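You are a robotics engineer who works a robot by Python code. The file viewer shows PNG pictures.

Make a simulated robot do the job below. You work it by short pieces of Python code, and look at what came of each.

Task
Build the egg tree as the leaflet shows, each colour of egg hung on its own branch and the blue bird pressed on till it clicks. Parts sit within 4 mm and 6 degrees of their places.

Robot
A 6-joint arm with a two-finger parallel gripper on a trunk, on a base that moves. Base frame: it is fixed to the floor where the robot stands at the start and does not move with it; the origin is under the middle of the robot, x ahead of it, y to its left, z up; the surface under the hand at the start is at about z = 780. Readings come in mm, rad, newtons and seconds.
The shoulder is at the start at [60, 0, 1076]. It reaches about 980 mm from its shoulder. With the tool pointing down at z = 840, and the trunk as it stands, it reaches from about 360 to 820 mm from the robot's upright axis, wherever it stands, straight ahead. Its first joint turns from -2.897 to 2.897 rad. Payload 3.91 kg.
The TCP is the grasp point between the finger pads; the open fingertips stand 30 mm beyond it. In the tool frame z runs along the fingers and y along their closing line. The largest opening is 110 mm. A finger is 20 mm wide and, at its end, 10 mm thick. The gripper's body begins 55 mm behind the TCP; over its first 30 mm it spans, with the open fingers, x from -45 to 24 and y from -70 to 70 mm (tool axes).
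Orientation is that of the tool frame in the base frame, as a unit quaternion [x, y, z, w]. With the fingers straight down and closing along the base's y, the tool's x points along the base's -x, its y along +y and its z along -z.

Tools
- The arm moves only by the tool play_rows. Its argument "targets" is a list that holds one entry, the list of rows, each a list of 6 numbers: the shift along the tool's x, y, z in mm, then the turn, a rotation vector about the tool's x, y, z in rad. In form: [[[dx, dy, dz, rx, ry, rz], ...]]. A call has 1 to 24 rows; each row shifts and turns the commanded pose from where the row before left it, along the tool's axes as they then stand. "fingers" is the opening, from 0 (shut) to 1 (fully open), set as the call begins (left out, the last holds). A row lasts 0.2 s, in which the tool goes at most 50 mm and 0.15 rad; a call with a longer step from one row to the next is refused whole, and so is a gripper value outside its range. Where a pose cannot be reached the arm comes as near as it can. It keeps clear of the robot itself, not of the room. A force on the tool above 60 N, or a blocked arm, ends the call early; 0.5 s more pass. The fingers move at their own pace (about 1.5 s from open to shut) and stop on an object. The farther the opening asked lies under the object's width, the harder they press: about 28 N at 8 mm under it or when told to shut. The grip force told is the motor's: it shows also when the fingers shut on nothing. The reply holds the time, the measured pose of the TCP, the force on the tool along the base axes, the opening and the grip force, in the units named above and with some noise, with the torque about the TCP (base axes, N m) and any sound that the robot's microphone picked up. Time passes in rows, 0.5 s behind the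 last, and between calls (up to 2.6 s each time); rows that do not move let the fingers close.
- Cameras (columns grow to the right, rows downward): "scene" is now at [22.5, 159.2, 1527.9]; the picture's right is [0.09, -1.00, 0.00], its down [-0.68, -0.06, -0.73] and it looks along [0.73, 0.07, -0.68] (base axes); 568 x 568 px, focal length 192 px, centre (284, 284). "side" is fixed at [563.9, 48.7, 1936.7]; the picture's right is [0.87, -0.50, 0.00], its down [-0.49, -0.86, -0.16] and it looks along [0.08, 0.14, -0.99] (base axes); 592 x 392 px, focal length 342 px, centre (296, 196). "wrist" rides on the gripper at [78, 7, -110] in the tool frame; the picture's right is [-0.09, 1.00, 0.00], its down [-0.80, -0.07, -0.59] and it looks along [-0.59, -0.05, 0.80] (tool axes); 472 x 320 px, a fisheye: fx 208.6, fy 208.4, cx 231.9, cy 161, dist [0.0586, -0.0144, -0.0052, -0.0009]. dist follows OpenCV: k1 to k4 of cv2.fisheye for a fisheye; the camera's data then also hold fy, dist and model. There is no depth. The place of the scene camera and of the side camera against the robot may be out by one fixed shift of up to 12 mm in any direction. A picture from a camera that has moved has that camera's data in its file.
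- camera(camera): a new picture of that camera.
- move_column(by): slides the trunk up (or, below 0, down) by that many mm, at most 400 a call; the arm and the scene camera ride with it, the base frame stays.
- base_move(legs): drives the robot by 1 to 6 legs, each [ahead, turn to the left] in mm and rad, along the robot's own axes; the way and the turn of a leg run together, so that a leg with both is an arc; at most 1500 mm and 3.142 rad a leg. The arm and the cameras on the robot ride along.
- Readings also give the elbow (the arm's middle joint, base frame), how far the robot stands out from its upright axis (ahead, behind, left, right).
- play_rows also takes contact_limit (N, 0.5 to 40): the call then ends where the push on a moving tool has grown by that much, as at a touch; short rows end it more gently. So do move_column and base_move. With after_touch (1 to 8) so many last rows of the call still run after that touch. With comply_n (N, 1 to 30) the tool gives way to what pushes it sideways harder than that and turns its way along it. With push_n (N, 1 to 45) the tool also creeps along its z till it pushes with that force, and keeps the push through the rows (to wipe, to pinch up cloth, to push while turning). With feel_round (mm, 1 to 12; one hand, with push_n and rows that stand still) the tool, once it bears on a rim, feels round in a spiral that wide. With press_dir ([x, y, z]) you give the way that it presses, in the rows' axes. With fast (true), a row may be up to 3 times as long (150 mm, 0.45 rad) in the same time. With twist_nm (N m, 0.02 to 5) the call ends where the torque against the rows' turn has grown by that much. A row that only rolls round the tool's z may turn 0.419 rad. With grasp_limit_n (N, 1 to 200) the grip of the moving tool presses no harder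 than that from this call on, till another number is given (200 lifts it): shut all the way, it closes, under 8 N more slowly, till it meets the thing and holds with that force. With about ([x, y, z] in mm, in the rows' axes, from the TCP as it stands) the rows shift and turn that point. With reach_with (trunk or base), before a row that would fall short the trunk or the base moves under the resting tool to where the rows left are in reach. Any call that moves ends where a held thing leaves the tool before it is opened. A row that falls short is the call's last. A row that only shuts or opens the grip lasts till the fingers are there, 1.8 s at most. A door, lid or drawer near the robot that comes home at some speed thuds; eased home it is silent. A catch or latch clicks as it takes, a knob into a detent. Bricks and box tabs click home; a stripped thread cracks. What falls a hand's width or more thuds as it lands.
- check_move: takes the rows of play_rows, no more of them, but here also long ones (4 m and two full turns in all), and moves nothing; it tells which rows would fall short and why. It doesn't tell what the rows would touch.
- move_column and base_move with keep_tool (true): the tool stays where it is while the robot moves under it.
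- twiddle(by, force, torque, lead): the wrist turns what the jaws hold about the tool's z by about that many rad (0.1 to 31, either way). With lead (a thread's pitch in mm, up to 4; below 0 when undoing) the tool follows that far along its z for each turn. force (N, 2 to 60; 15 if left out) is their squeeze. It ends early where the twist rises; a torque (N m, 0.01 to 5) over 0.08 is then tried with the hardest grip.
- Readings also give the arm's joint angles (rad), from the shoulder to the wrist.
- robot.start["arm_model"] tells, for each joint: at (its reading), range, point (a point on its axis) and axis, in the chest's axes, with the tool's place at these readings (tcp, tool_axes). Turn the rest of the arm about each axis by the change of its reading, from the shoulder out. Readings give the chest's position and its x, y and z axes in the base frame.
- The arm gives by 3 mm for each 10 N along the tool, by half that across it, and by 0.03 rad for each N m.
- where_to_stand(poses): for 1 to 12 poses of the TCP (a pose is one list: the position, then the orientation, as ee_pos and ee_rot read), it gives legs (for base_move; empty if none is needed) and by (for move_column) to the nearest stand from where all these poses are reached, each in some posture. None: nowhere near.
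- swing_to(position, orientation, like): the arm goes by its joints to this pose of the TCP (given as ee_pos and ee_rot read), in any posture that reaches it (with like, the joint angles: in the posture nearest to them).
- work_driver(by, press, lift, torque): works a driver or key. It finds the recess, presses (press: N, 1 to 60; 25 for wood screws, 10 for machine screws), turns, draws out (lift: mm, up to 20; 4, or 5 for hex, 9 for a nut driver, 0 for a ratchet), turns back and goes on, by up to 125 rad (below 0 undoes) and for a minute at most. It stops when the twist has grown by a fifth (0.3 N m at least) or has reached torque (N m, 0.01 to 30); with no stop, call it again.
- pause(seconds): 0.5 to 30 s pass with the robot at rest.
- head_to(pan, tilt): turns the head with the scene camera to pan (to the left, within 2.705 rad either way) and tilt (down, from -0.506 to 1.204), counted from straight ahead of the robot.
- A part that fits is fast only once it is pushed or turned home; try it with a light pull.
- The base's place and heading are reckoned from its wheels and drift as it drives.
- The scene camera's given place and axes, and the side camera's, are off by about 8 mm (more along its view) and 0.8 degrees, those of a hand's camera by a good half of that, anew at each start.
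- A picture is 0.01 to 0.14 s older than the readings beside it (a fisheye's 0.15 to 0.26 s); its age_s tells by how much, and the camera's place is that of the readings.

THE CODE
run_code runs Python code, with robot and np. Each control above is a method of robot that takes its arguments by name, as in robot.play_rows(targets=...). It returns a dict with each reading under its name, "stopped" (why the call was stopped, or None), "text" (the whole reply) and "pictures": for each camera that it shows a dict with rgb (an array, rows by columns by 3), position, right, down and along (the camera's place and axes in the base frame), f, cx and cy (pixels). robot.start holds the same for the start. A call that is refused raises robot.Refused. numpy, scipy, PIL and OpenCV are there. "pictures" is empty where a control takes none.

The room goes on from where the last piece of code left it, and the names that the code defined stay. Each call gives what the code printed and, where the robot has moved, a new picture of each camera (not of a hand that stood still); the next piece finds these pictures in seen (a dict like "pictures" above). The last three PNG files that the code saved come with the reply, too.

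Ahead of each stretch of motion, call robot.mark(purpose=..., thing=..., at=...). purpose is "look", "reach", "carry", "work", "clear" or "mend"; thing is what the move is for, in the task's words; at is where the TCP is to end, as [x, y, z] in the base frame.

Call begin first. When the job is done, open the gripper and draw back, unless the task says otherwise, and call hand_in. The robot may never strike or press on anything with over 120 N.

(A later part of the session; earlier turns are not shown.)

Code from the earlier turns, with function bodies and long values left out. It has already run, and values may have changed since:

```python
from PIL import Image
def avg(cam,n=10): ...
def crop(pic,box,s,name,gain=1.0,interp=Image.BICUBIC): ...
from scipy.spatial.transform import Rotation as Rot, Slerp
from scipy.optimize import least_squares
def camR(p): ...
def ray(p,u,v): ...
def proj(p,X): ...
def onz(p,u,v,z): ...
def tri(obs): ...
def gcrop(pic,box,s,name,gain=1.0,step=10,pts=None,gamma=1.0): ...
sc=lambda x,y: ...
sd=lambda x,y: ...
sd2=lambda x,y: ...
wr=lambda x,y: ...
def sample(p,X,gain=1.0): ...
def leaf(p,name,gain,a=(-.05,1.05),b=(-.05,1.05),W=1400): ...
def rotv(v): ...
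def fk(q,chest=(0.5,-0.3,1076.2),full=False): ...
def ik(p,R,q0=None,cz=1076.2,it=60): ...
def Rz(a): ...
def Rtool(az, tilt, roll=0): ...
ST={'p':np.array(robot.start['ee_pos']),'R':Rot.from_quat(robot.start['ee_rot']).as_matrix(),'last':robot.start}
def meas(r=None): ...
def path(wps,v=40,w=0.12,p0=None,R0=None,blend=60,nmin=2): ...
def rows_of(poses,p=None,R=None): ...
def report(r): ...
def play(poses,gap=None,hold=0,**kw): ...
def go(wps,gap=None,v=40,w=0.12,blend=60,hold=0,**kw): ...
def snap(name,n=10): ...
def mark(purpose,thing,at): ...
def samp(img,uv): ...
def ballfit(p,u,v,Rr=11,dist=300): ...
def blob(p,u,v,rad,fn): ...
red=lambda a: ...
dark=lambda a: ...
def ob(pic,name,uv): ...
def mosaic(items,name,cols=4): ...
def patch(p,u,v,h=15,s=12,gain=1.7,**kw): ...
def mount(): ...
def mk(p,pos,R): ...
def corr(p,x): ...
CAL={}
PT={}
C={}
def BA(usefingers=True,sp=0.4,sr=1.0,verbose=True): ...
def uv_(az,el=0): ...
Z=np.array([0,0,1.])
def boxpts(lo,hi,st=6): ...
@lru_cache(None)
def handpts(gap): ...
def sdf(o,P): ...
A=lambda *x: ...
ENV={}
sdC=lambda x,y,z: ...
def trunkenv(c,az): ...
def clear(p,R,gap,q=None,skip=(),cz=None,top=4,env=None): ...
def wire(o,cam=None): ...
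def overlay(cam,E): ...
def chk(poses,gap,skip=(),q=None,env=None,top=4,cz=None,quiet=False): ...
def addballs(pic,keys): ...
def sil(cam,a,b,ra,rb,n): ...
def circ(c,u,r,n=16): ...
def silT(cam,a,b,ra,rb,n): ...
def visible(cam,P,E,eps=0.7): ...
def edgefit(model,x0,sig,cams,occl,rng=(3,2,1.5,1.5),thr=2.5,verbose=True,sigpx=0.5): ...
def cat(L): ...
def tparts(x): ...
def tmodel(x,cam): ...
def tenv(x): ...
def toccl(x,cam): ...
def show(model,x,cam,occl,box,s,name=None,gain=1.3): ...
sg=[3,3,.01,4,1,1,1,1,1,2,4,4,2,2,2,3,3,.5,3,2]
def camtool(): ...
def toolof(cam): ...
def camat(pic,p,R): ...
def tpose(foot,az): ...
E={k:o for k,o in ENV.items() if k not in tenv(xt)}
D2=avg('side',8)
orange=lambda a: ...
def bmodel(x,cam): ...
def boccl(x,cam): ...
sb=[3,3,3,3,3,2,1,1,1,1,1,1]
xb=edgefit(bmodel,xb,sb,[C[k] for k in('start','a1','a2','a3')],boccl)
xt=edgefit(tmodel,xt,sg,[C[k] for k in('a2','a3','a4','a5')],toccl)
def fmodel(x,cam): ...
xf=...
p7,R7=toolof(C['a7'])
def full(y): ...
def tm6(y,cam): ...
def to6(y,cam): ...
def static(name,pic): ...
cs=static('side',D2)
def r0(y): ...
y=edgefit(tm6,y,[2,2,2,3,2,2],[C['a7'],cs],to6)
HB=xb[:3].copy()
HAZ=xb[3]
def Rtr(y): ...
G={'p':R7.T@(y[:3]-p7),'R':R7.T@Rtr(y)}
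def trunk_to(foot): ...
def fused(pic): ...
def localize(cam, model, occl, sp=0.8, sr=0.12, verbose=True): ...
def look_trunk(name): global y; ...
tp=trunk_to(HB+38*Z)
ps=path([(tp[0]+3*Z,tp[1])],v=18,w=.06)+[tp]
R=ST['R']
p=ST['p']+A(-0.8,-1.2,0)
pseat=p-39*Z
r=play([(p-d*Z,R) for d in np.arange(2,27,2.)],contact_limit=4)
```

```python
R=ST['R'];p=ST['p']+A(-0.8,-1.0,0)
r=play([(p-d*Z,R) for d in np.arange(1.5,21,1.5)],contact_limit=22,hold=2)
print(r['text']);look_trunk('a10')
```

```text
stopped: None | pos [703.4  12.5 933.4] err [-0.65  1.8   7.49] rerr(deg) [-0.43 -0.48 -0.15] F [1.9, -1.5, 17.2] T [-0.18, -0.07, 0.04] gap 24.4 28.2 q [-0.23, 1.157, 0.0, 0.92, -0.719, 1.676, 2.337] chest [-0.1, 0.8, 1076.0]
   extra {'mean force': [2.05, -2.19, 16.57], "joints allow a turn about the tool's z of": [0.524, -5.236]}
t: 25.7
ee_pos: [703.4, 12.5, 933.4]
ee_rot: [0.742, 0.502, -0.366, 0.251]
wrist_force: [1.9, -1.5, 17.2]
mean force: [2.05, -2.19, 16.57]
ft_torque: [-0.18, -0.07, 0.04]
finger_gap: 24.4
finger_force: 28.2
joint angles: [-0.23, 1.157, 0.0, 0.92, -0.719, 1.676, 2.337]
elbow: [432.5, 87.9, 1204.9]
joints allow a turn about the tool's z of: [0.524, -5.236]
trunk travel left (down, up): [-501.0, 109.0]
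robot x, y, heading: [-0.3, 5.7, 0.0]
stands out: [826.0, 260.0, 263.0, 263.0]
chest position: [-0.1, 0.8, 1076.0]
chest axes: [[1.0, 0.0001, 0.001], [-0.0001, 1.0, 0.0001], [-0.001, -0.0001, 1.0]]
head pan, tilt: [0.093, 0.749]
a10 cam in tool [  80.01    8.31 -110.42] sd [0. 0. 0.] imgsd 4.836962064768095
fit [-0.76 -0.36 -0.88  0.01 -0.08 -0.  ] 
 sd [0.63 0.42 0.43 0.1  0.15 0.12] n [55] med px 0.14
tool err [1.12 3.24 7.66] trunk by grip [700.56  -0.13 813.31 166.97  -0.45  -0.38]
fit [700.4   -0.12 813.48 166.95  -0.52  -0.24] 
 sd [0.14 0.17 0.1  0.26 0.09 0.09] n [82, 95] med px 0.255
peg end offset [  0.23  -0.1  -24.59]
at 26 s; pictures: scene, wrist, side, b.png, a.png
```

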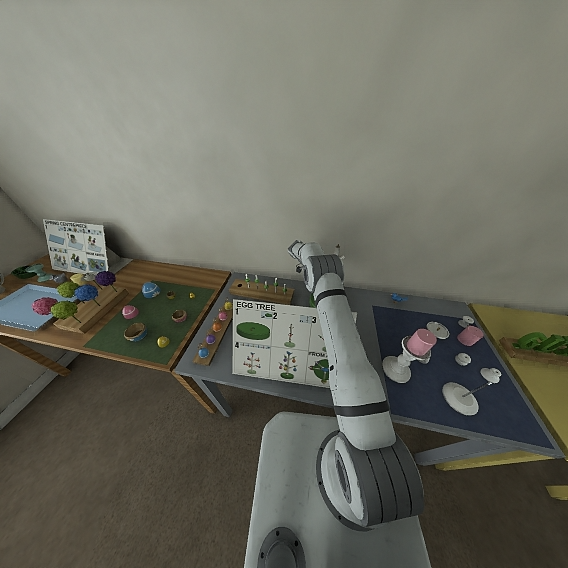

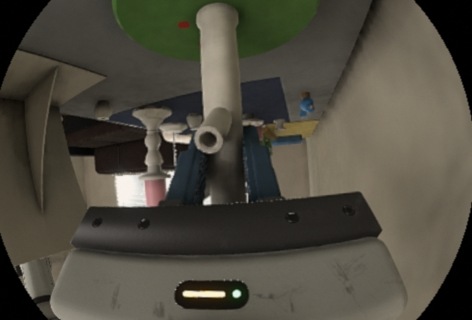

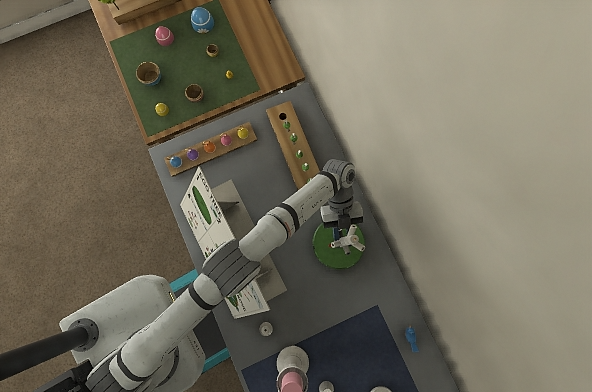

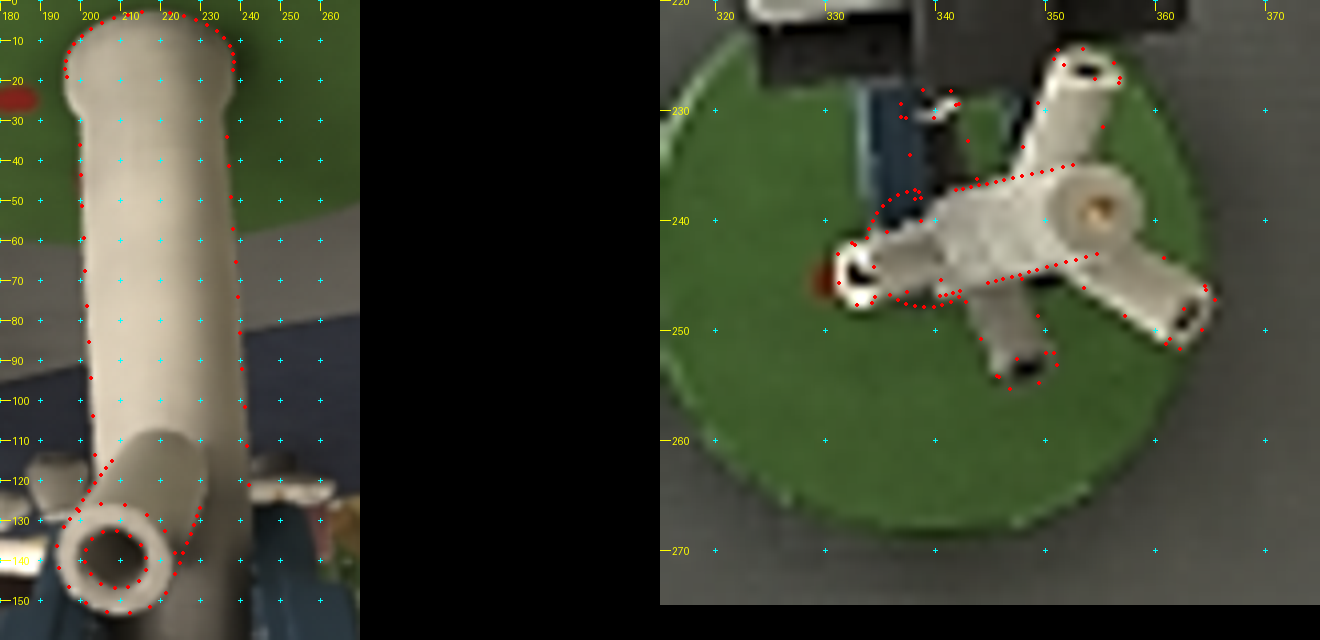

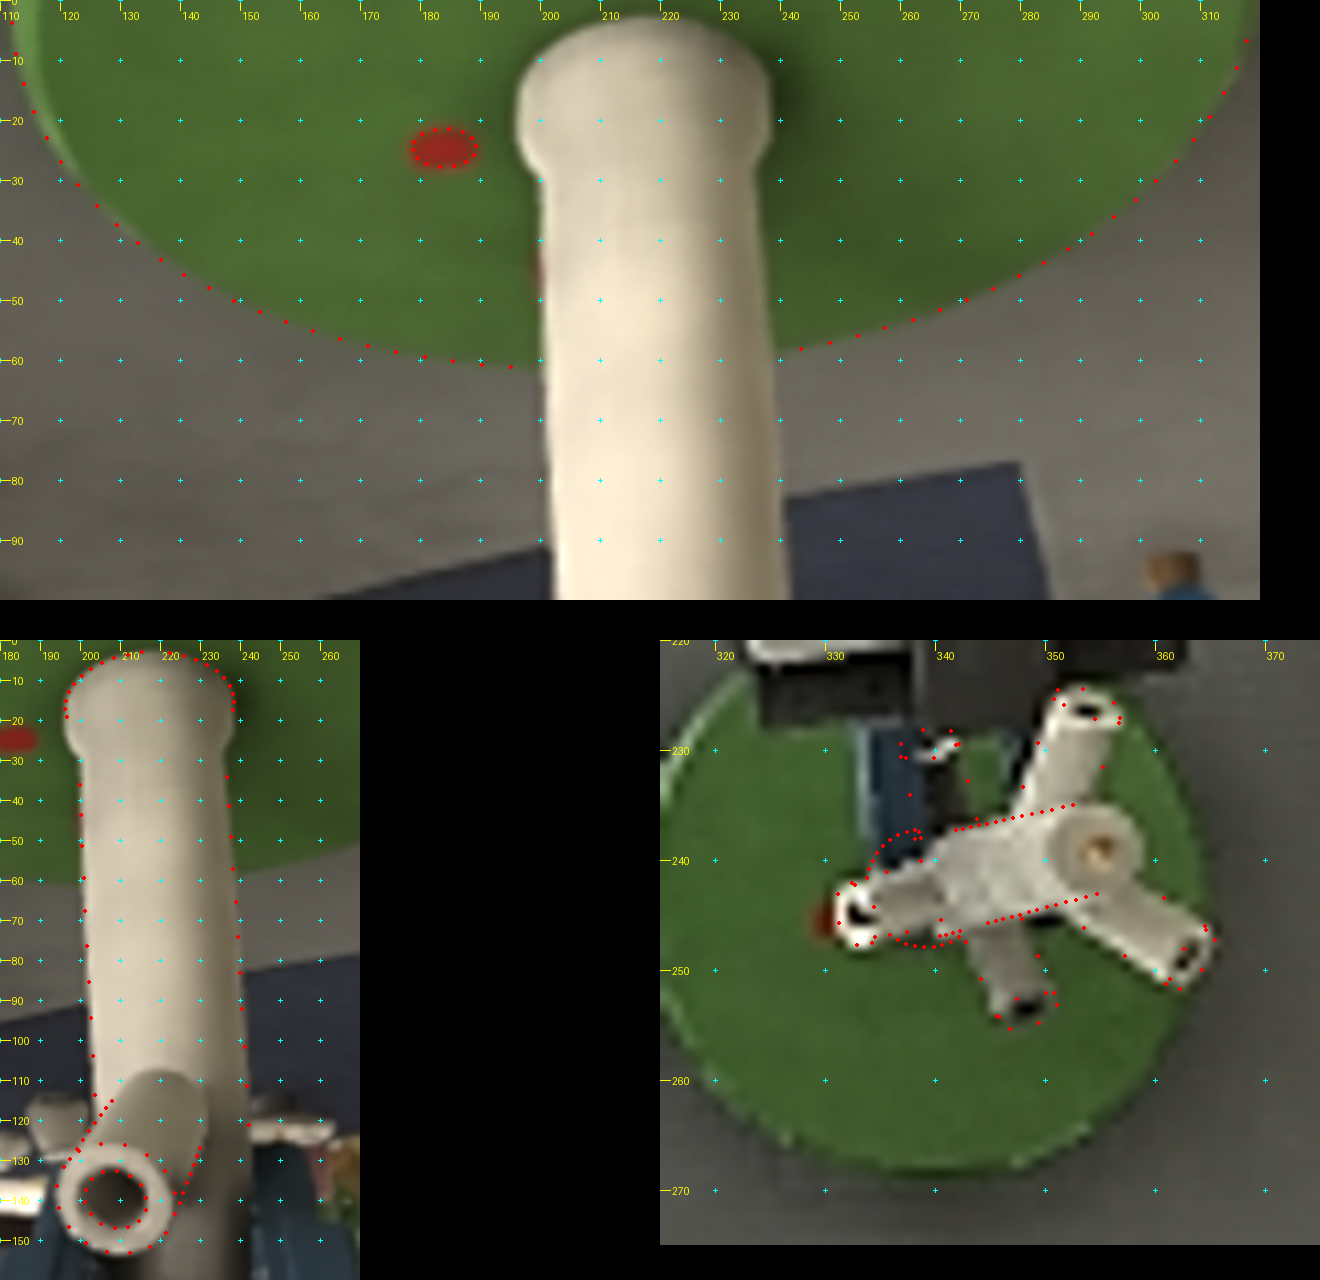

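```python
ppress=ST['p'].copy()
r=play([(ppress+d*Z,R) for d in (3,6,8,9.5,10.5)],hold=4)
print(r['text']);look_trunk('a11')
```

```text
stopped: None | pos [704.6  12.  936.3] err [ 0.55  1.3  -0.11] rerr(deg) [-0.02 -0.26 -0.29] F [1.4, -0.3, -1.7] T [0.0, -0.13, 0.0] gap 24.4 28.3 q [-0.227, 1.145, 0.0, 0.929, -0.712, 1.672, 2.332] chest [1.1, 0.1, 1076.6]
   extra {'mean force': [0.59, -0.12, -0.82], "joints allow a turn about the tool's z of": [0.524, -5.236]}
t: 28.2
ee_pos: [704.6, 12.0, 936.3]
ee_rot: [0.743, 0.503, -0.366, 0.247]
wrist_force: [1.4, -0.3, -1.7]
mean force: [0.59, -0.12, -0.82]
ft_torque: [0.0, -0.13, 0.0]
finger_gap: 24.4
finger_force: 28.3
joint angles: [-0.227, 1.145, 0.0, 0.929, -0.712, 1.672, 2.332]
elbow: [428.7, 83.7, 1207.5]
joints allow a turn about the tool's z of: [0.524, -5.236]
trunk travel left (down, up): [-501.0, 109.0]
robot x, y, heading: [-0.3, 5.7, 0.0]
stands out: [826.0, 260.0, 263.0, 263.0]
chest position: [1.1, 0.1, 1076.6]
chest axes: [[1.0, 0.0001, -0.0005], [-0.0001, 1.0, 0.0], [0.0005, 0.0, 1.0]]
head pan, tilt: [0.093, 0.749]
a11 cam in tool [  77.65    7.74 -109.88] sd [0. 0. 0.] imgsd 4.276065288849962
fit [-0.66 -0.91 -0.27  0.   -0.06  0.01] 
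 sd [0.55 0.48 0.39 0.1  0.12 0.12] n [53] med px 0.135
tool err [1.74 2.47 0.17] trunk by grip [700.74   0.01 816.23 166.88  -0.02  -0.18]
fit [700.68   0.07 816.28 166.78   0.04  -0.21] 
 sd [0.14 0.17 0.1  0.27 0.08 0.1 ] n [82, 92] med px 0.245
peg end offset [  0.5    0.34 -21.8 ]
at 28 s; pictures: scene, wrist, side, b.png, a.png
```

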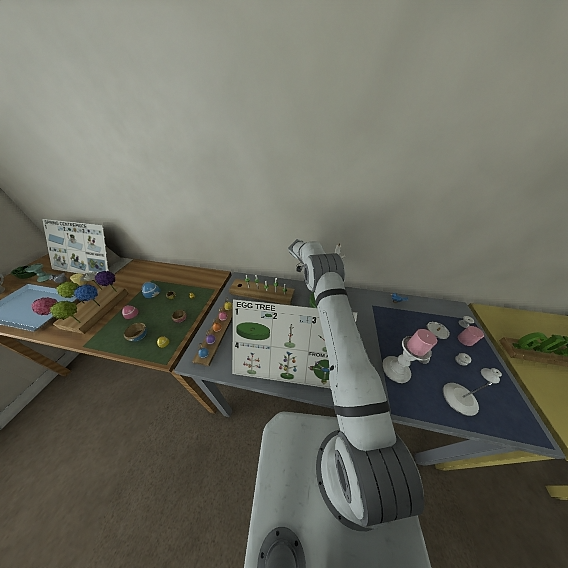

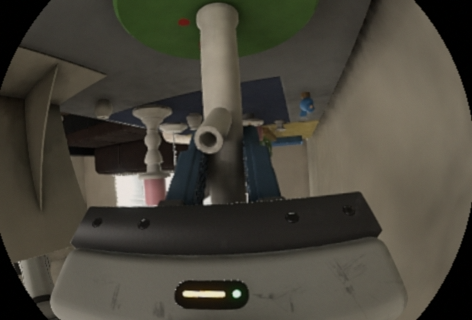

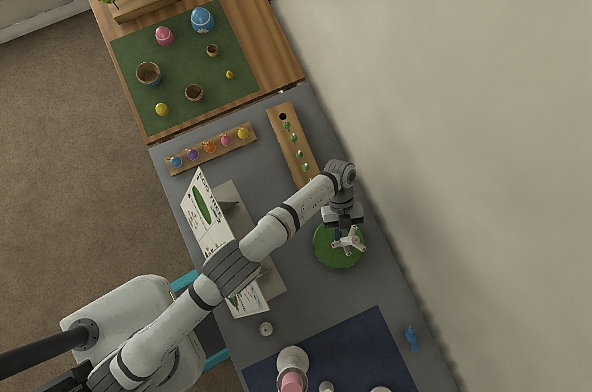

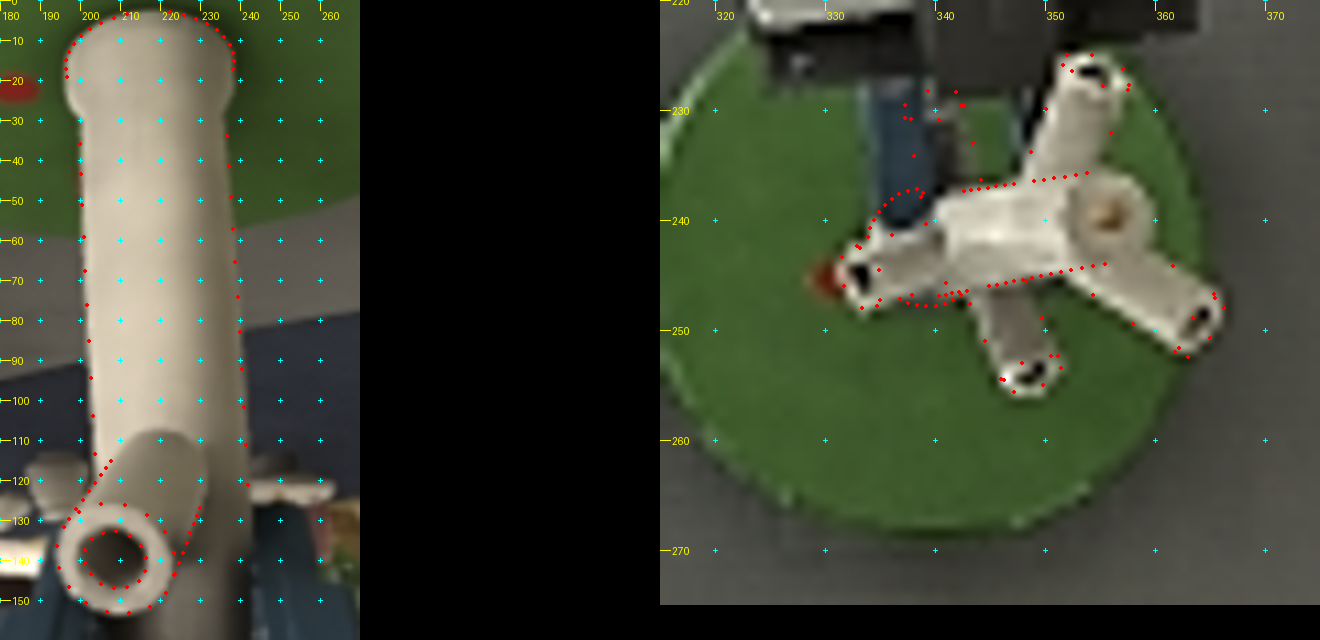

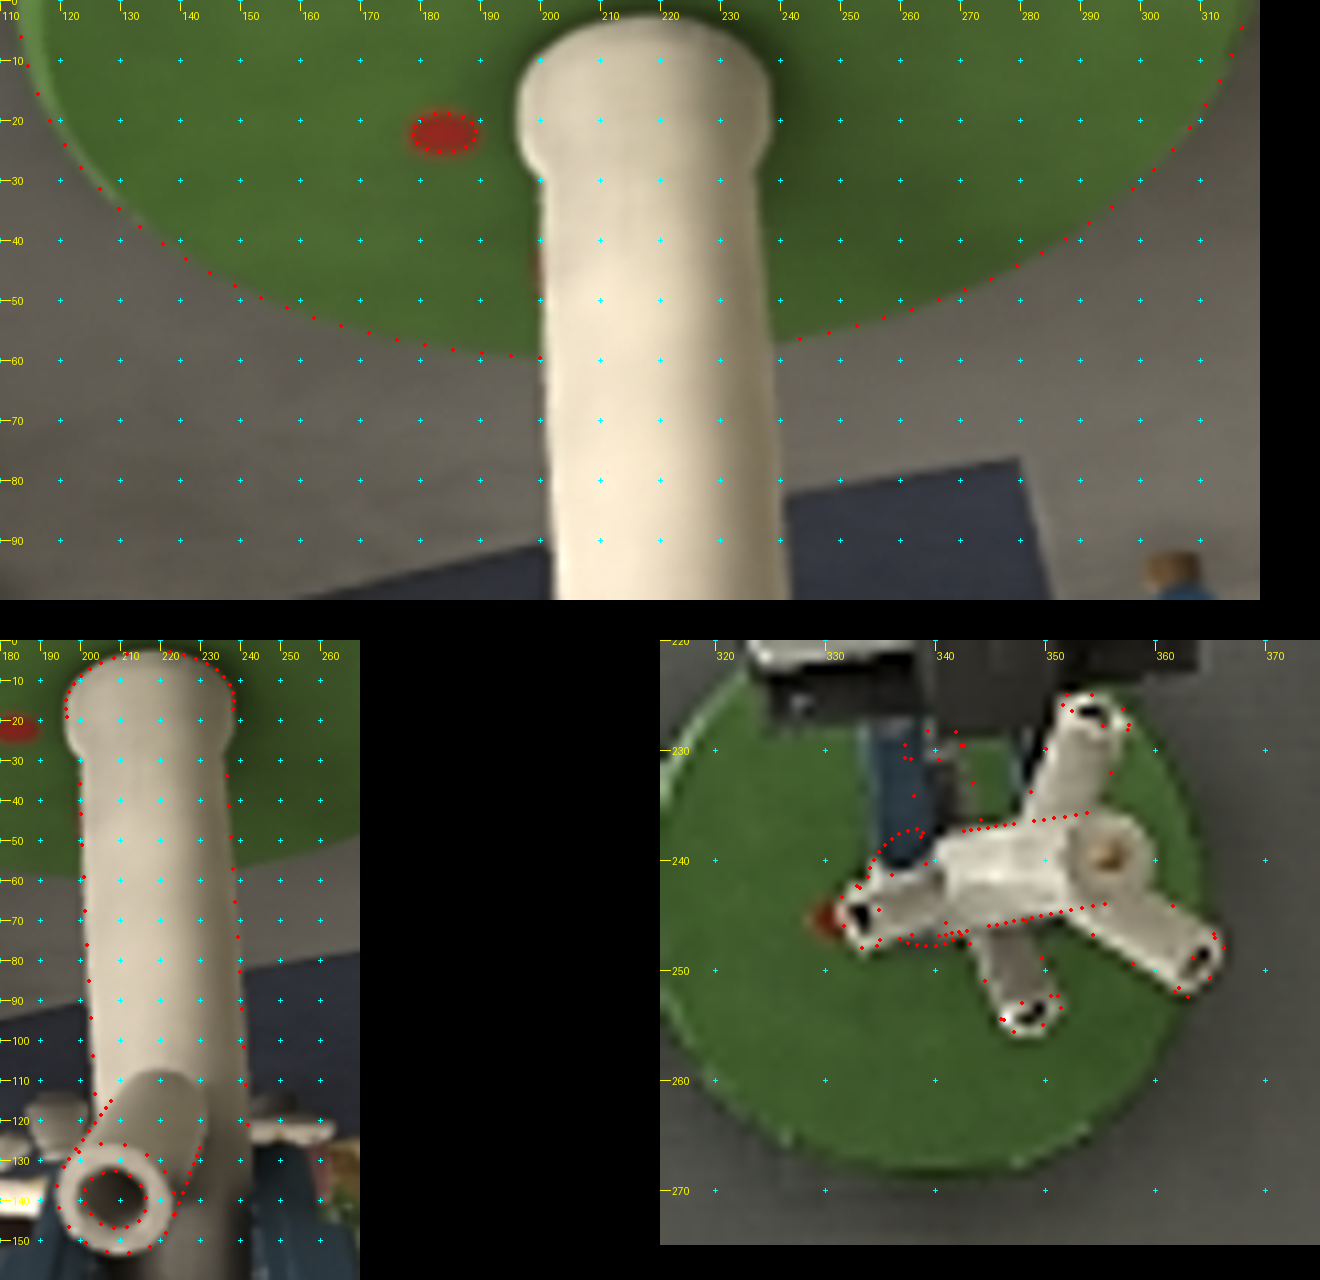

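```python
pp=ppress+A(-0.2,-0.6,0)
r=play([(pp+d*Z,R) for d in (13,16,19,21,19,16,13,10,7,4,1,-2,-4,-6,-8)],contact_limit=38,hold=3)
print(r['text']);look_trunk('a12')
```

```text
stopped: None | pos [702.8  11.9 928.5] err [-1.05  1.8  10.59] rerr(deg) [-0.6  -0.41 -0.08] F [2.1, -2.2, 21.4] T [-0.28, 0.03, 0.01] gap 24.6 28.2 q [-0.23, 1.168, 0.0, 0.916, -0.721, 1.672, 2.342] chest [-1.1, 0.0, 1075.8]
   extra {'mean force': [2.31, -1.95, 20.84], "joints allow a turn about the tool's z of": [0.524, -5.236]}
t: 32.0
ee_pos: [702.8, 11.9, 928.5]
ee_rot: [0.741, 0.502, -0.367, 0.252]
wrist_force: [2.1, -2.2, 21.4]
mean force: [2.31, -1.95, 20.84]
ft_torque: [-0.28, 0.03, 0.01]
finger_gap: 24.6
finger_force: 28.2
joint angles: [-0.23, 1.168, 0.0, 0.916, -0.721, 1.672, 2.342]
elbow: [433.4, 86.4, 1198.9]
joints allow a turn about the tool's z of: [0.524, -5.236]
trunk travel left (down, up): [-501.0, 109.0]
robot x, y, heading: [-0.3, 5.7, 0.0]
stands out: [826.0, 260.0, 263.0, 263.0]
chest position: [-1.1, 0.0, 1075.8]
chest axes: [[1.0, 0.0001, 0.0013], [-0.0001, 1.0, 0.0001], [-0.0013, -0.0001, 1.0]]
head pan, tilt: [0.093, 0.749]
a12 cam in tool [  79.67    9.11 -110.7 ] sd [0. 0. 0.] imgsd 4.371137018767166
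fit [-0.92 -0.58  0.34 -0.04 -0.07  0.  ] 
 sd [0.59 0.42 0.39 0.1  0.13 0.12] n [57] med px 0.13
tool err [1.23 3.32 9.75] trunk by grip [700.35  -1.   807.44 167.03  -0.61  -0.32]
fit [700.64   0.75 806.69 165.86   0.21  -0.01] 
 sd [0.32 0.69 0.25 0.34 0.22 0.14] n [50, 91] med px 0.36
peg end offset [  0.37   1.09 -31.39]
at 32 s; pictures: scene, wrist, side, b.png, a.png
```

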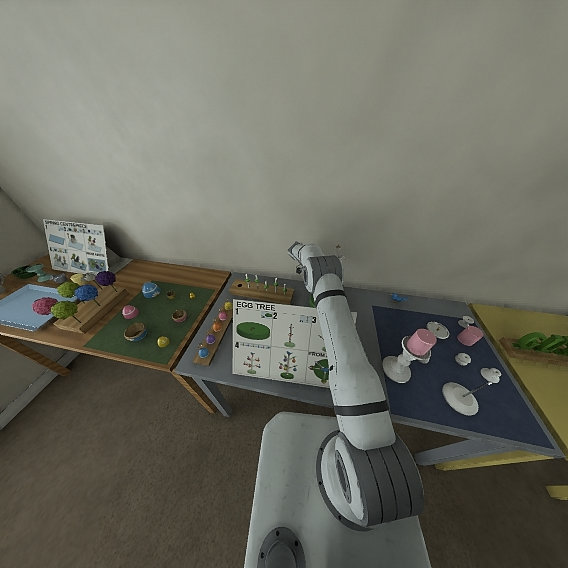

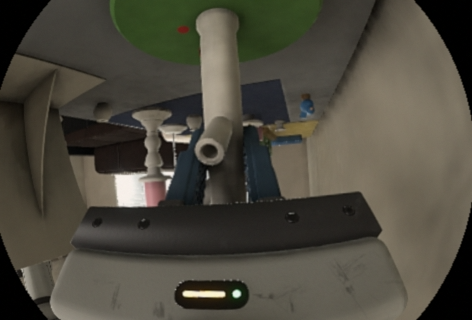

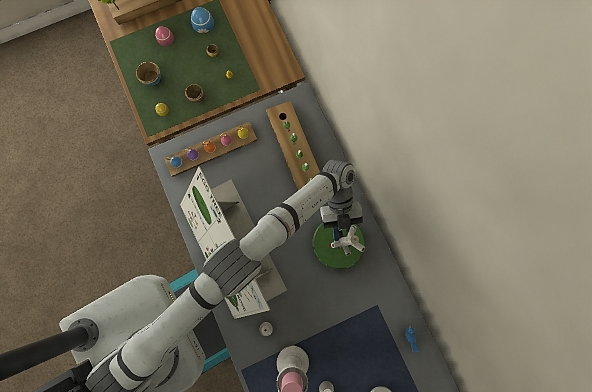

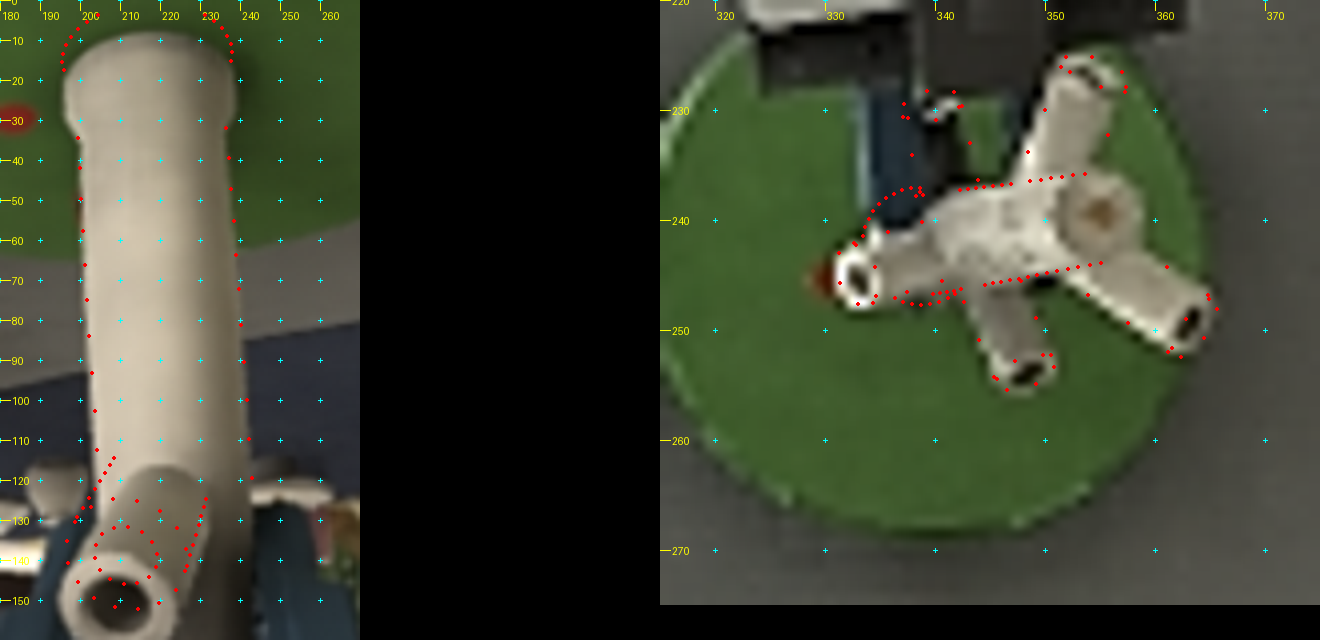

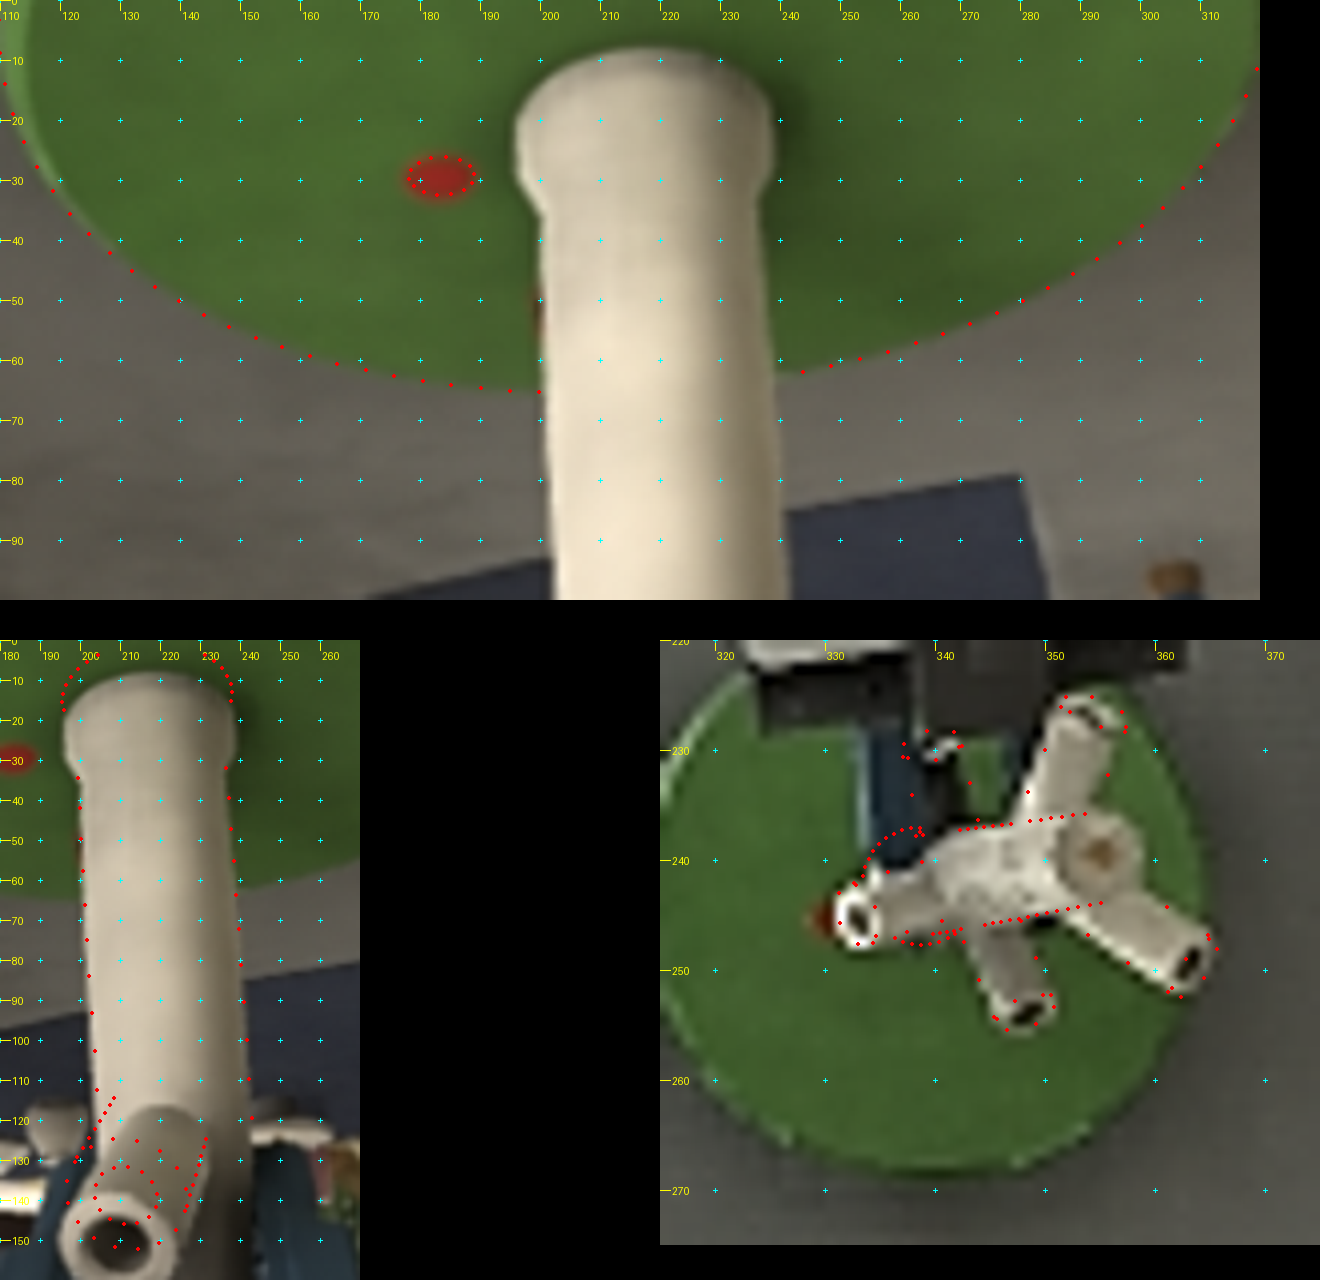

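```python
print('candle',tri([(C['start'],171.5,123),(C['a7'],138,197)]),'pricket',tri([(C['start'],60.3,60),(C['a7'],150,165)]))
X=tri([(C['start'],171.5,123),(C['a7'],138,197)])[0];ENV['candle']=('cyl',A(X[0],X[1],780),X+12*Z,48)
X=tri([(C['start'],60.3,60),(C['a7'],150,165)])[0];ENV['pricket']=('cyl',A(X[0],X[1],780),X+10*Z,12)
yT=np.r_[HB,167.0,0,0];ENV.update(tenv(full(yT)));SK=tparts(full(yT))[2]
LB={'L':82,'R':82,'F':82,'UL':52,'UR':52};DEPTH=24
def branchenv(k):
    m,d=SK[k];b=m+(LB[k]-DEPTH)*d;return {'B'+k:('cyl',m,b+38*d,4),'B'+k+'ball':('cap',b,b,11.5)}
def Rins(d_out,beta,phi):
    d=-d_out;n0=-Z-(-Z@d)*d;n0/=np.linalg.norm(n0);n=rotv(d*np.radians(phi))@n0;b=np.radians(beta)
    z=np.cos(b)*d+np.sin(b)*n;x=np.sin(b)*d-np.cos(b)*n;return np.array([x,np.cross(z,x),z]).T
def gpt(beta):
    # ball centre in the tool frame: just off the fingers' camera-side edge
    b=np.radians(beta);return A(23,0,15+23/np.tan(b))
def azt(R): return np.degrees([np.arctan2(R[1,2],R[0,2]),np.arccos(-R[2,2])]).round(0)
qref=A(-0.2,0.8,0,1.4,0,0.9,0)
EA=dict(ENV)
for k in ['R','F','L','UR','UL']:
    m,d=SK[k];res=[]
    for beta in (45,):
        for phi in range(-120,121,15):
            R_=Rins(d,beta,phi);b=m+(LB[k]-DEPTH)*d;p_=b-R_@gpt(beta);q,e=ik(p_,R_,qref);q2,e2=ik(p_+45*d,R_,q)
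            c=sorted(clear(p_,R_,24,q,env=EA)+clear(p_+45*d,R_,24,q2,env=EA))[:1]
            if max(e,e2)<.01 and c[0][0]>10:print(k,beta,phi,azt(R_),c,q,q2[3].round(2))
    EA.update(branchenv(k))
```

```text
candle (array([ 379.18, -248.13, 1023.68]), array([2.11, 2.11])) pricket (array([ 294.73, -436.93,  929.34]), array([0.3, 0.3]))
R 45 -120 [39. 86.] [(23.5, 'candle', 'fore')] [ 0.51  0.82  0.    1.88  1.88  1.35 -1.89] 1.85
R 45 -105 [33. 78.] [(18.8, 'candle', 'flange')] [ 0.48  0.72  0.    1.97  1.95  1.15 -1.71] 1.93
R 45 -90 [27. 68.] [(36.4, 'candle', 'flange')] [ 0.44  0.63  0.    2.    1.97  0.93 -1.48] 1.97
R 45 -75 [24. 58.] [(68.8, 'candle', 'flange')] [ 0.4   0.57  0.    2.    1.89  0.7  -1.17] 1.96
R 45 -60 [21. 48.] [(69.0, 'sUR', 'body')] [ 0.35  0.53  0.    1.95  1.61  0.51 -0.67] 1.91
R 45 -45 [21. 37.] [(57.9, 'sUR', 'body')] [0.31 0.52 0.   1.86 1.06 0.45 0.07] 1.82
R 45 -30 [26. 27.] [(50.2, 'trunk2', 'cam')] [0.29 0.55 0.   1.73 0.58 0.58 0.73] 1.7
R 45 -15 [40. 18.] [(27.6, 'trunk2', 'cam')] [0.27 0.61 0.   1.58 0.36 0.8  1.14] 1.55
R 45 0 [77. 13.] [(29.1, 'trunk2', 'cam')] [0.26 0.7  0.   1.41 0.27 1.06 1.4 ] 1.37
R 45 15 [114.  18.] [(34.7, 'trunk2', 'cam')] [0.26 0.81 0.   1.22 0.25 1.32 1.61] 1.18
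R 45 30 [128.  27.] [(47.6, 'wall', 'cam')] [0.27 0.93 0.   1.01 0.27 1.59 1.81] 0.97
R 45 45 [133.  37.] [(18.9, 'wall', 'cam')] [0.29 1.07 0.   0.79 0.33 1.84 2.01] 0.73
F 45 -30 [-64.  27.] [(45.4, 'leaflet', 'body')] [-0.23  0.42  0.    1.88 -0.64  0.84 -2.58] 1.97
F 45 -15 [-50.  18.] [(33.2, 'trunk2', 'cam')] [-0.16  0.39  0.    1.9  -0.4   0.73 -2.64] 1.98
F 45 0 [-13.  13.] [(33.0, 'trunk2', 'cam')] [-0.08  0.36  0.    1.93 -0.12  0.63 -2.75] 2.02
F 45 15 [24. 18.] [(37.8, 'trunk2', 'cam')] [ 0.    0.34  0.    1.97  0.24  0.56 -2.94] 2.06
L 45 -15 [-140.   18.] [(27.6, 'trunk2', 'cam')] [-0.21  1.06  0.    0.78 -0.14  1.58 -1.28] 0.56
L 45 0 [-103.   13.] [(29.1, 'trunk2', 'cam')] [-0.23  0.91  0.    1.05 -0.22  1.29 -1.04] 0.91
L 45 15 [-66.  18.] [(34.7, 'trunk2', 'cam')] [-0.26  0.82  0.    1.25 -0.35  1.05 -0.74] 1.12
L 45 30 [-52.  27.] [(58.3, 'sUL', 'body')] [-0.3   0.76  0.    1.4  -0.57  0.89 -0.36] 1.28
L 45 45 [-47.  37.] [(58.1, 'sUL', 'body')] [-0.35  0.74  0.    1.5  -0.86  0.82  0.09] 1.39
L 45 60 [-47.  48.] [(69.1, 'sUL', 'body')] [-0.39  0.76  0.    1.55 -1.14  0.87  0.54] 1.45
L 45 75 [-50.  58.] [(67.3, 'b4', 'body')] [-0.44  0.81  0.    1.56 -1.33  1.01  0.91] 1.45
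L 45 90 [-53.  68.] [(58.2, 'b4', 'body')] [-0.47  0.89  0.    1.52 -1.43  1.18  1.19] 1.41
L 45 105 [-59.  78.] [(45.0, 'b4', 'body')] [-0.49  0.98  0.    1.43 -1.47  1.37  1.4 ] 1.32
L 45 120 [-65.  86.] [(23.9, 'b4', 'body')] [-0.5   1.09  0.    1.3  -1.48  1.56  1.56] 1.18
UR 45 -120 [74. 87.] [(32.4, 'wall', 'body')] [ 0.45  0.95  0.    1.19  1.44  1.69 -1.3 ] 1.01
UR 45 -105 [67. 79.] [(43.1, 'sUR', 'finger')] [ 0.45  0.84  0.    1.3   1.38  1.51 -1.12] 1.14
UR 45 -90 [62. 69.] [(43.1, 'sUR', 'finger')] [ 0.43  0.76  0.    1.37  1.29  1.35 -0.9 ] 1.21
UR 45 -75 [59. 59.] [(43.1, 'sUR', 'finger')] [ 0.4   0.69  0.    1.39  1.14  1.21 -0.62] 1.23
UR 45 -60 [57. 49.] [(43.1, 'sUR', 'finger')] [ 0.37  0.66  0.    1.36  0.95  1.13 -0.28] 1.2
UR 45 -45 [58. 38.] [(43.1, 'sUR', 'finger')] [0.32 0.65 0.   1.28 0.72 1.14 0.09] 1.11
UR 45 -30 [63. 28.] [(29.9, 'wall', 'body')] [0.27 0.69 0.   1.16 0.51 1.23 0.44] 0.97
UR 45 -15 [78. 19.] [(16.5, 'wall', 'body')] [0.23 0.77 0.   0.98 0.34 1.41 0.74] 0.75
at 32 s; pictures: none, as the robot has not moved
```

```python
def ikall(p,R,cz=1076.2):
    out=[]
    for s in ([0,.9,0],[0,.9,2.5],[0,.9,-2.5],[1.5,.9,-1.5],[-1.5,.9,1.5],[1.3,.9,2.3],[-1.3,.9,-2.3]):
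        q,e=ik(p,R,A(-np.arctan2(p[1],p[0]-60),0.7,0,1.5,*s),cz)
        if e<.003 and not any(np.abs(q-o).max()<.05 for o in out):out.append(q)
    return out
for k,betas,phis in [('F',(30,45),(-60,-45,-30,30,45,60,75,90)),('UL',(50,55,60),(45,60,75,90))]:
    m,d=SK[k];EB={a:b for a,b in EA.items() if not a.startswith('B'+k)}
    for beta in betas:
        for phi in phis:
            R_=Rins(d,beta,phi);b=m+(LB[k]-DEPTH)*d;p_=b-R_@gpt(beta)
            for q in ikall(p_,R_):
                q2,e2=ik(p_+36*d,R_,q);c=sorted(clear(p_,R_,24,q,env=EB)+clear(p_+36*d,R_,24,q2,env=EB))[:1]
                print(k,beta,phi,azt(R_),c,q,q2[3].round(2),round(e2,3))
for k in ['b1','b2','b4','b3','b5']:
    for beta in (45,55):
        for az in (-30,-9,50,65):
            R_=Rtool(az,beta);p_=PT[k]-R_@gpt(beta)
            for q in ikall(p_,R_): print(k,beta,az,clear(p_,R_,30,q,skip=(k,k+'ball'),env=EA,top=2),q)
```

```text
58] 1.95 0.0
F 45 45 [43. 37.] [(14.0, 'leaflet', 'body')] [0.15 0.34 0.   2.1  1.12 0.55 2.78] 2.18 0.0
F 45 60 [43. 48.] [(0.3, 'leaflet', 'body')] [0.2  0.36 0.   2.18 1.52 0.65 2.55] 2.26 0.0
F 45 75 [40. 58.] [(-2.0, 'leaflet', 'body')] [0.24 0.39 0.   2.25 1.83 0.8  2.4 ] 2.33 0.0
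F 45 90 [37. 68.] [(-6.8, 'leaflet', 'flange')] [ 0.26  0.45  0.    2.32 -1.06 -0.98 -0.81] 2.41 0.0
F 45 90 [37. 68.] [(-6.8, 'leaflet', 'flange')] [0.26 0.45 0.   2.32 2.08 0.98 2.33] 2.41 0.0
UL 50 45 [-76.  38.] [(25.0, 'wall', 'body')] [-0.28  0.87  0.    0.95 -0.67  1.39  0.15] 0.67 0.0
UL 50 60 [-77.  49.] [(40.6, 'wall', 'body')] [-0.32  0.9   0.    0.96 -0.87  1.44  0.41] 0.7 0.0
UL 50 75 [-79.  61.] [(36.3, 'wall', 'body')] [-0.36  0.97  0.    0.93 -1.03  1.55  0.64] 0.64 0.0
UL 50 90 [-84.  71.] [(20.7, 'wall', 'body')] [-0.37  1.07  0.    0.82 -1.18  1.7   0.81] 0.46 0.0
UL 55 45 [-67.  38.] [(32.8, 'wall', 'body')] [-0.28  0.8   0.    1.08 -0.7   1.26  0.19] 0.86 0.0
UL 55 60 [-70.  50.] [(39.7, 'sUL', 'finger')] [-0.32  0.84  0.    1.1  -0.91  1.32  0.48] 0.88 0.0
UL 55 75 [-74.  62.] [(39.7, 'sUL', 'finger')] [-0.36  0.91  0.    1.06 -1.09  1.45  0.71] 0.84 0.0
UL 55 90 [-79.  73.] [(28.3, 'wall', 'body')] [-0.38  1.02  0.    0.97 -1.23  1.62  0.89] 0.71 0.0
UL 60 45 [-60.  39.] [(38.9, 'sUL', 'finger')] [-0.27  0.74  0.    1.19 -0.73  1.13  0.24] 1.01 0.0
UL 60 60 [-64.  51.] [(38.9, 'sUL', 'finger')] [-0.33  0.78  0.    1.21 -0.97  1.21  0.54] 1.03 0.0
UL 60 75 [-69.  64.] [(38.9, 'sUL', 'finger')] [-0.37  0.86  0.    1.18 -1.16  1.36  0.78] 0.99 0.0
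UL 60 90 [-74.  76.] [(35.8, 'wall', 'body')] [-0.39  0.97  0.    1.09 -1.3   1.55  0.96] 0.88 0.0
b1 45 -30 [(18.3, 'b2', 'finger'), (19.1, 'b2ball', 'finger')] [-0.73  1.24  0.    0.73 -0.87  1.07  1.66]
b1 45 -30 [(18.3, 'b2', 'finger'), (19.1, 'b2ball', 'finger')] [-0.73  1.24  0.    0.73  2.27 -1.07 -1.48]
b1 45 -9 [(15.2, 'b2', 'finger'), (18.4, 'b2ball', 'finger')] [-0.69  1.07  0.    1.1  -1.02  0.67  1.59]
b1 45 -9 [(15.2, 'b2', 'finger'), (18.4, 'b2ball', 'finger')] [-0.69  1.07  0.    1.1   2.12 -0.67 -1.56]
b1 45 50 [(11.9, 'b2', 'finger'), (32.3, 'b2ball', 'finger')] [-0.47  0.99  0.    1.28  1.14  0.31 -1.42]
b1 45 50 [(11.9, 'b2', 'finger'), (32.3, 'b2ball', 'finger')] [-0.47  0.99  0.    1.28 -2.   -0.31  1.73]
b1 45 65 [(15.8, 'b2', 'finger'), (21.0, 'b4', 'cam')] [-0.42  1.04  0.    1.17  1.07  0.56 -1.55]
b1 45 65 [(15.8, 'b2', 'finger'), (21.0, 'b4', 'cam')] [-0.42  1.04  0.    1.17 -2.07 -0.56  1.59]
b1 55 -30 [(-1.6, 'yellowring', 'cam'), (16.1, 'b2ball', 'finger')] [-0.76  1.26  0.    0.79 -1.1   1.08  1.84]
b1 55 -30 [(-1.6, 'yellowring', 'cam'), (16.1, 'b2ball', 'finger')] [-0.76  1.26  0.    0.79  2.04 -1.08 -1.3 ]
b1 55 -9 [(6.9, 'yellowring', 'cam'), (14.9, 'b2', 'finger')] [-0.72  1.08  0.    1.18 -1.4   0.69  1.95]
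b1 55 50 [(2.1, 'b2', 'finger'), (26.4, 'b2ball', 'finger')] [-0.45  0.99  0.    1.38  1.96  0.37 -2.24]
b1 55 65 [(5.2, 'b2', 'finger'), (13.8, 'b4ball', 'cam')] [-0.39  1.05  0.    1.25  1.53  0.59 -2.  ]
b1 55 65 [(5.2, 'b2', 'finger'), (13.8, 'b4ball', 'cam')] [-0.39  1.05  0.    1.25 -1.61 -0.59  1.14]
b2 45 -30 [(10.1, 'b1', 'finger'), (21.7, 'b3', 'finger')] [-0.68  1.1   0.    1.03 -0.96  0.94  1.77]
b2 45 -30 [(10.1, 'b1', 'finger'), (21.7, 'b3', 'finger')] [-0.68  1.1   0.    1.03  2.18 -0.94 -1.37]
b2 45 -9 [(14.0, 'b1', 'finger'), (17.4, 'b1ball', 'finger')] [-0.64  0.98  0.    1.29 -1.16  0.58  1.71]
b2 45 -9 [(14.0, 'b1', 'finger'), (17.4, 'b1ball', 'finger')] [-0.64  0.98  0.    1.29  1.98 -0.58 -1.43]
b2 45 50 [(20.6, 'b1', 'finger'), (26.3, 'b4', 'body')] [-0.4   0.92  0.    1.41  1.35  0.33 -1.68]
b2 45 50 [(20.6, 'b1', 'finger'), (26.3, 'b4', 'body')] [-0.4   0.92  0.    1.41 -1.79 -0.33  1.46]
b2 45 65 [(25.8, 'b1', 'finger'), (29.9, 'b4', 'cam')] [-0.35  0.98  0.    1.3   1.17  0.57 -1.71]
b2 45 65 [(25.8, 'b1', 'finger'), (29.9, 'b4', 'cam')] [-0.35  0.98  0.    1.3  -1.98 -0.57  1.43]
b2 55 -30 [(7.5, 'yellowring', 'cam'), (10.1, 'b1', 'finger')] [-0.72  1.13  0.    1.07 -1.19  0.98  1.98]
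b2 55 -9 [(13.7, 'b1', 'finger'), (16.4, 'b1ball', 'finger')] [-0.67  1.    0.    1.37 -1.56  0.64  2.11]
b2 55 50 [(11.0, 'b4', 'body'), (20.2, 'b1', 'finger')] [-0.39  0.94  0.    1.5   2.01  0.44 -2.35]
b2 55 65 [(16.8, 'b4', 'body'), (21.1, 'b5', 'cam')] [-0.33  0.99  0.    1.37  1.58  0.63 -2.12]
b2 55 65 [(16.8, 'b4', 'body'), (21.1, 'b5', 'cam')] [-0.33  0.99  0.    1.37 -1.56 -0.63  1.02]
b4 45 -30 [(21.9, 'b5', 'finger'), (24.2, 'b3', 'finger')] [-0.58  0.93  0.    1.4  -1.14  0.77  1.95]
b4 45 -30 [(21.9, 'b5', 'finger'), (24.2, 'b3', 'finger')] [-0.58  0.93  0.    1.4   2.   -0.77 -1.19]
b4 45 -9 [(21.3, 'b3', 'finger'), (21.9, 'b5', 'finger')] [-0.52  0.84  0.    1.59 -1.48  0.46  1.98]
b4 45 -9 [(21.3, 'b3', 'finger'), (21.9, 'b5', 'finger')] [-0.52  0.84  0.    1.59  1.66 -0.46 -1.16]
b4 45 50 [(26.9, 'BL', 'body'), (27.6, 'b3', 'finger')] [-0.26  0.83  0.    1.61  1.54  0.42 -2.  ]
b4 45 50 [(26.9, 'BL', 'body'), (27.6, 'b3', 'finger')] [-0.26  0.83  0.    1.61 -1.6  -0.42  1.14]
b4 45 65 [(29.3, 'BL', 'body'), (31.7, 'b3', 'finger')] [-0.21  0.89  0.    1.49  1.26  0.63 -1.95]
b4 45 65 [(29.3, 'BL', 'body'), (31.7, 'b3', 'finger')] [-0.21  0.89  0.    1.49 -1.88 -0.63  1.19]
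b4 55 -30 [(18.3, 'b3', 'finger'), (20.2, 'b5', 'finger')] [-0.61  0.96  0.    1.44 -1.4   0.85  2.2 ]
b4 55 -9 [(21.0, 'b3', 'finger'), (21.7, 'b5', 'finger')] [-0.55  0.87  0.    1.66 -1.9   0.59  2.41]
b4 55 50 [(26.3, 'b5', 'finger'), (26.5, 'BL', 'body')] [-0.24  0.86  0.    1.68  1.99  0.56 -2.46]
b4 55 65 [(19.5, 'BL', 'flange'), (29.4, 'b5', 'finger')] [-0.18  0.92  0.    1.55  1.59  0.73 -2.27]
b3 45 -30 [(3.1, 'b2ball', 'finger'), (9.9, 'b2', 'finger')] [-0.63  1.05  0.    1.23 -1.07  0.83  1.91]
b3 45 -30 [(3.1, 'b2ball', 'finger'), (9.9, 'b2', 'finger')] [-0.63  1.05  0.    1.23  2.07 -0.83 -1.23]
b3 45 -9 [(9.4, 'b2ball', 'finger'), (10.3, 'b4ball', 'finger')] [-0.58  0.96  0.    1.45 -1.38  0.51  1.93]
b3 45 -9 [(9.4, 'b2ball', 'finger'), (10.3, 'b4ball', 'finger')] [-0.58  0.96  0.    1.45  1.76 -0.51 -1.21]
b3 45 50 [(-3.2, 'b4', 'finger'), (10.7, 'b4ball', 'finger')] [-0.34  0.93  0.    1.51  1.59  0.37 -1.99]
b3 45 50 [(-3.2, 'b4', 'finger'), (10.7, 'b4ball', 'finger')] [-0.34  0.93  0.    1.51 -1.55 -0.37  1.15]
b3 45 65 [(-2.4, 'b4', 'finger'), (14.5, 'b4ball', 'finger')] [-0.29  0.98  0.    1.4   1.29  0.59 -1.92]
b3 45 65 [(-2.4, 'b4', 'finger'), (14.5, 'b4ball', 'finger')] [-0.29  0.98  0.    1.4  -1.85 -0.59  1.23]
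b3 55 -30 [(2.4, 'b2ball', 'finger'), (9.9, 'b2', 'finger')] [-0.67  1.09  0.    1.26 -1.32  0.9   2.14]
b3 55 -9 [(7.9, 'b2ball', 'finger'), (8.9, 'b4ball', 'finger')] [-0.61  0.98  0.    1.51 -1.78  0.62  2.34]
b3 55 50 [(-3.4, 'b4', 'finger'), (1.6, 'b4ball', 'finger')] [-0.31  0.95  0.    1.59  2.09  0.52 -2.49]
b3 55 65 [(-2.8, 'b4', 'finger'), (4.6, 'b4ball', 'finger')] [-0.26  1.01  0.    1.46  1.64  0.68 -2.27]
b5 45 -30 [(3.5, 'b4ball', 'finger'), (10.2, 'b4', 'finger')] [-0.52  0.92  0.    1.53 -1.29  0.69  2.1 ]
b5 45 -9 [(9.5, 'b4ball', 'finger'), (13.8, 'b4', 'finger')] [-0.45  0.85  0.    1.7  -1.78  0.42  2.25]
b5 45 -9 [(9.5, 'b4ball', 'finger'), (13.8, 'b4', 'finger')] [-0.45  0.85  0.    1.7   1.37 -0.42 -0.89]
b5 45 50 [(0.9, 'BL', 'body'), (5.1, 'BLball', 'body')] [-0.18  0.86  0.    1.67  1.66  0.47 -2.2 ]
b5 45 50 [(0.9, 'BL', 'body'), (5.1, 'BLball', 'body')] [-0.18  0.86  0.    1.67 -1.48 -0.47  0.94]
b5 45 65 [(1.5, 'BL', 'flange'), (4.2, 'BLball', 'body')] [-0.13  0.91  0.    1.55  1.33  0.66 -2.1 ]
b5 55 -30 [(2.9, 'b4ball', 'finger'), (10.2, 'b4', 'finger')] [-0.55  0.96  0.    1.57 -1.55  0.81  2.36]
b5 55 -9 [(8.1, 'b4ball', 'finger'), (13.8, 'b4', 'finger')] [-0.48  0.88  0.    1.76 -2.13  0.61  2.62]
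b5 55 50 [(1.4, 'BL', 'body'), (5.9, 'BLball', 'body')] [-0.15  0.89  0.    1.73  2.    0.64 -2.56]
b5 55 65 [(-8.5, 'BFball', 'flange'), (-3.6, 'BF', 'flange')] [-0.1   0.95  0.    1.59  1.6   0.78 -2.38]
at 32 s; pictures: none, as the robot has not moved
```

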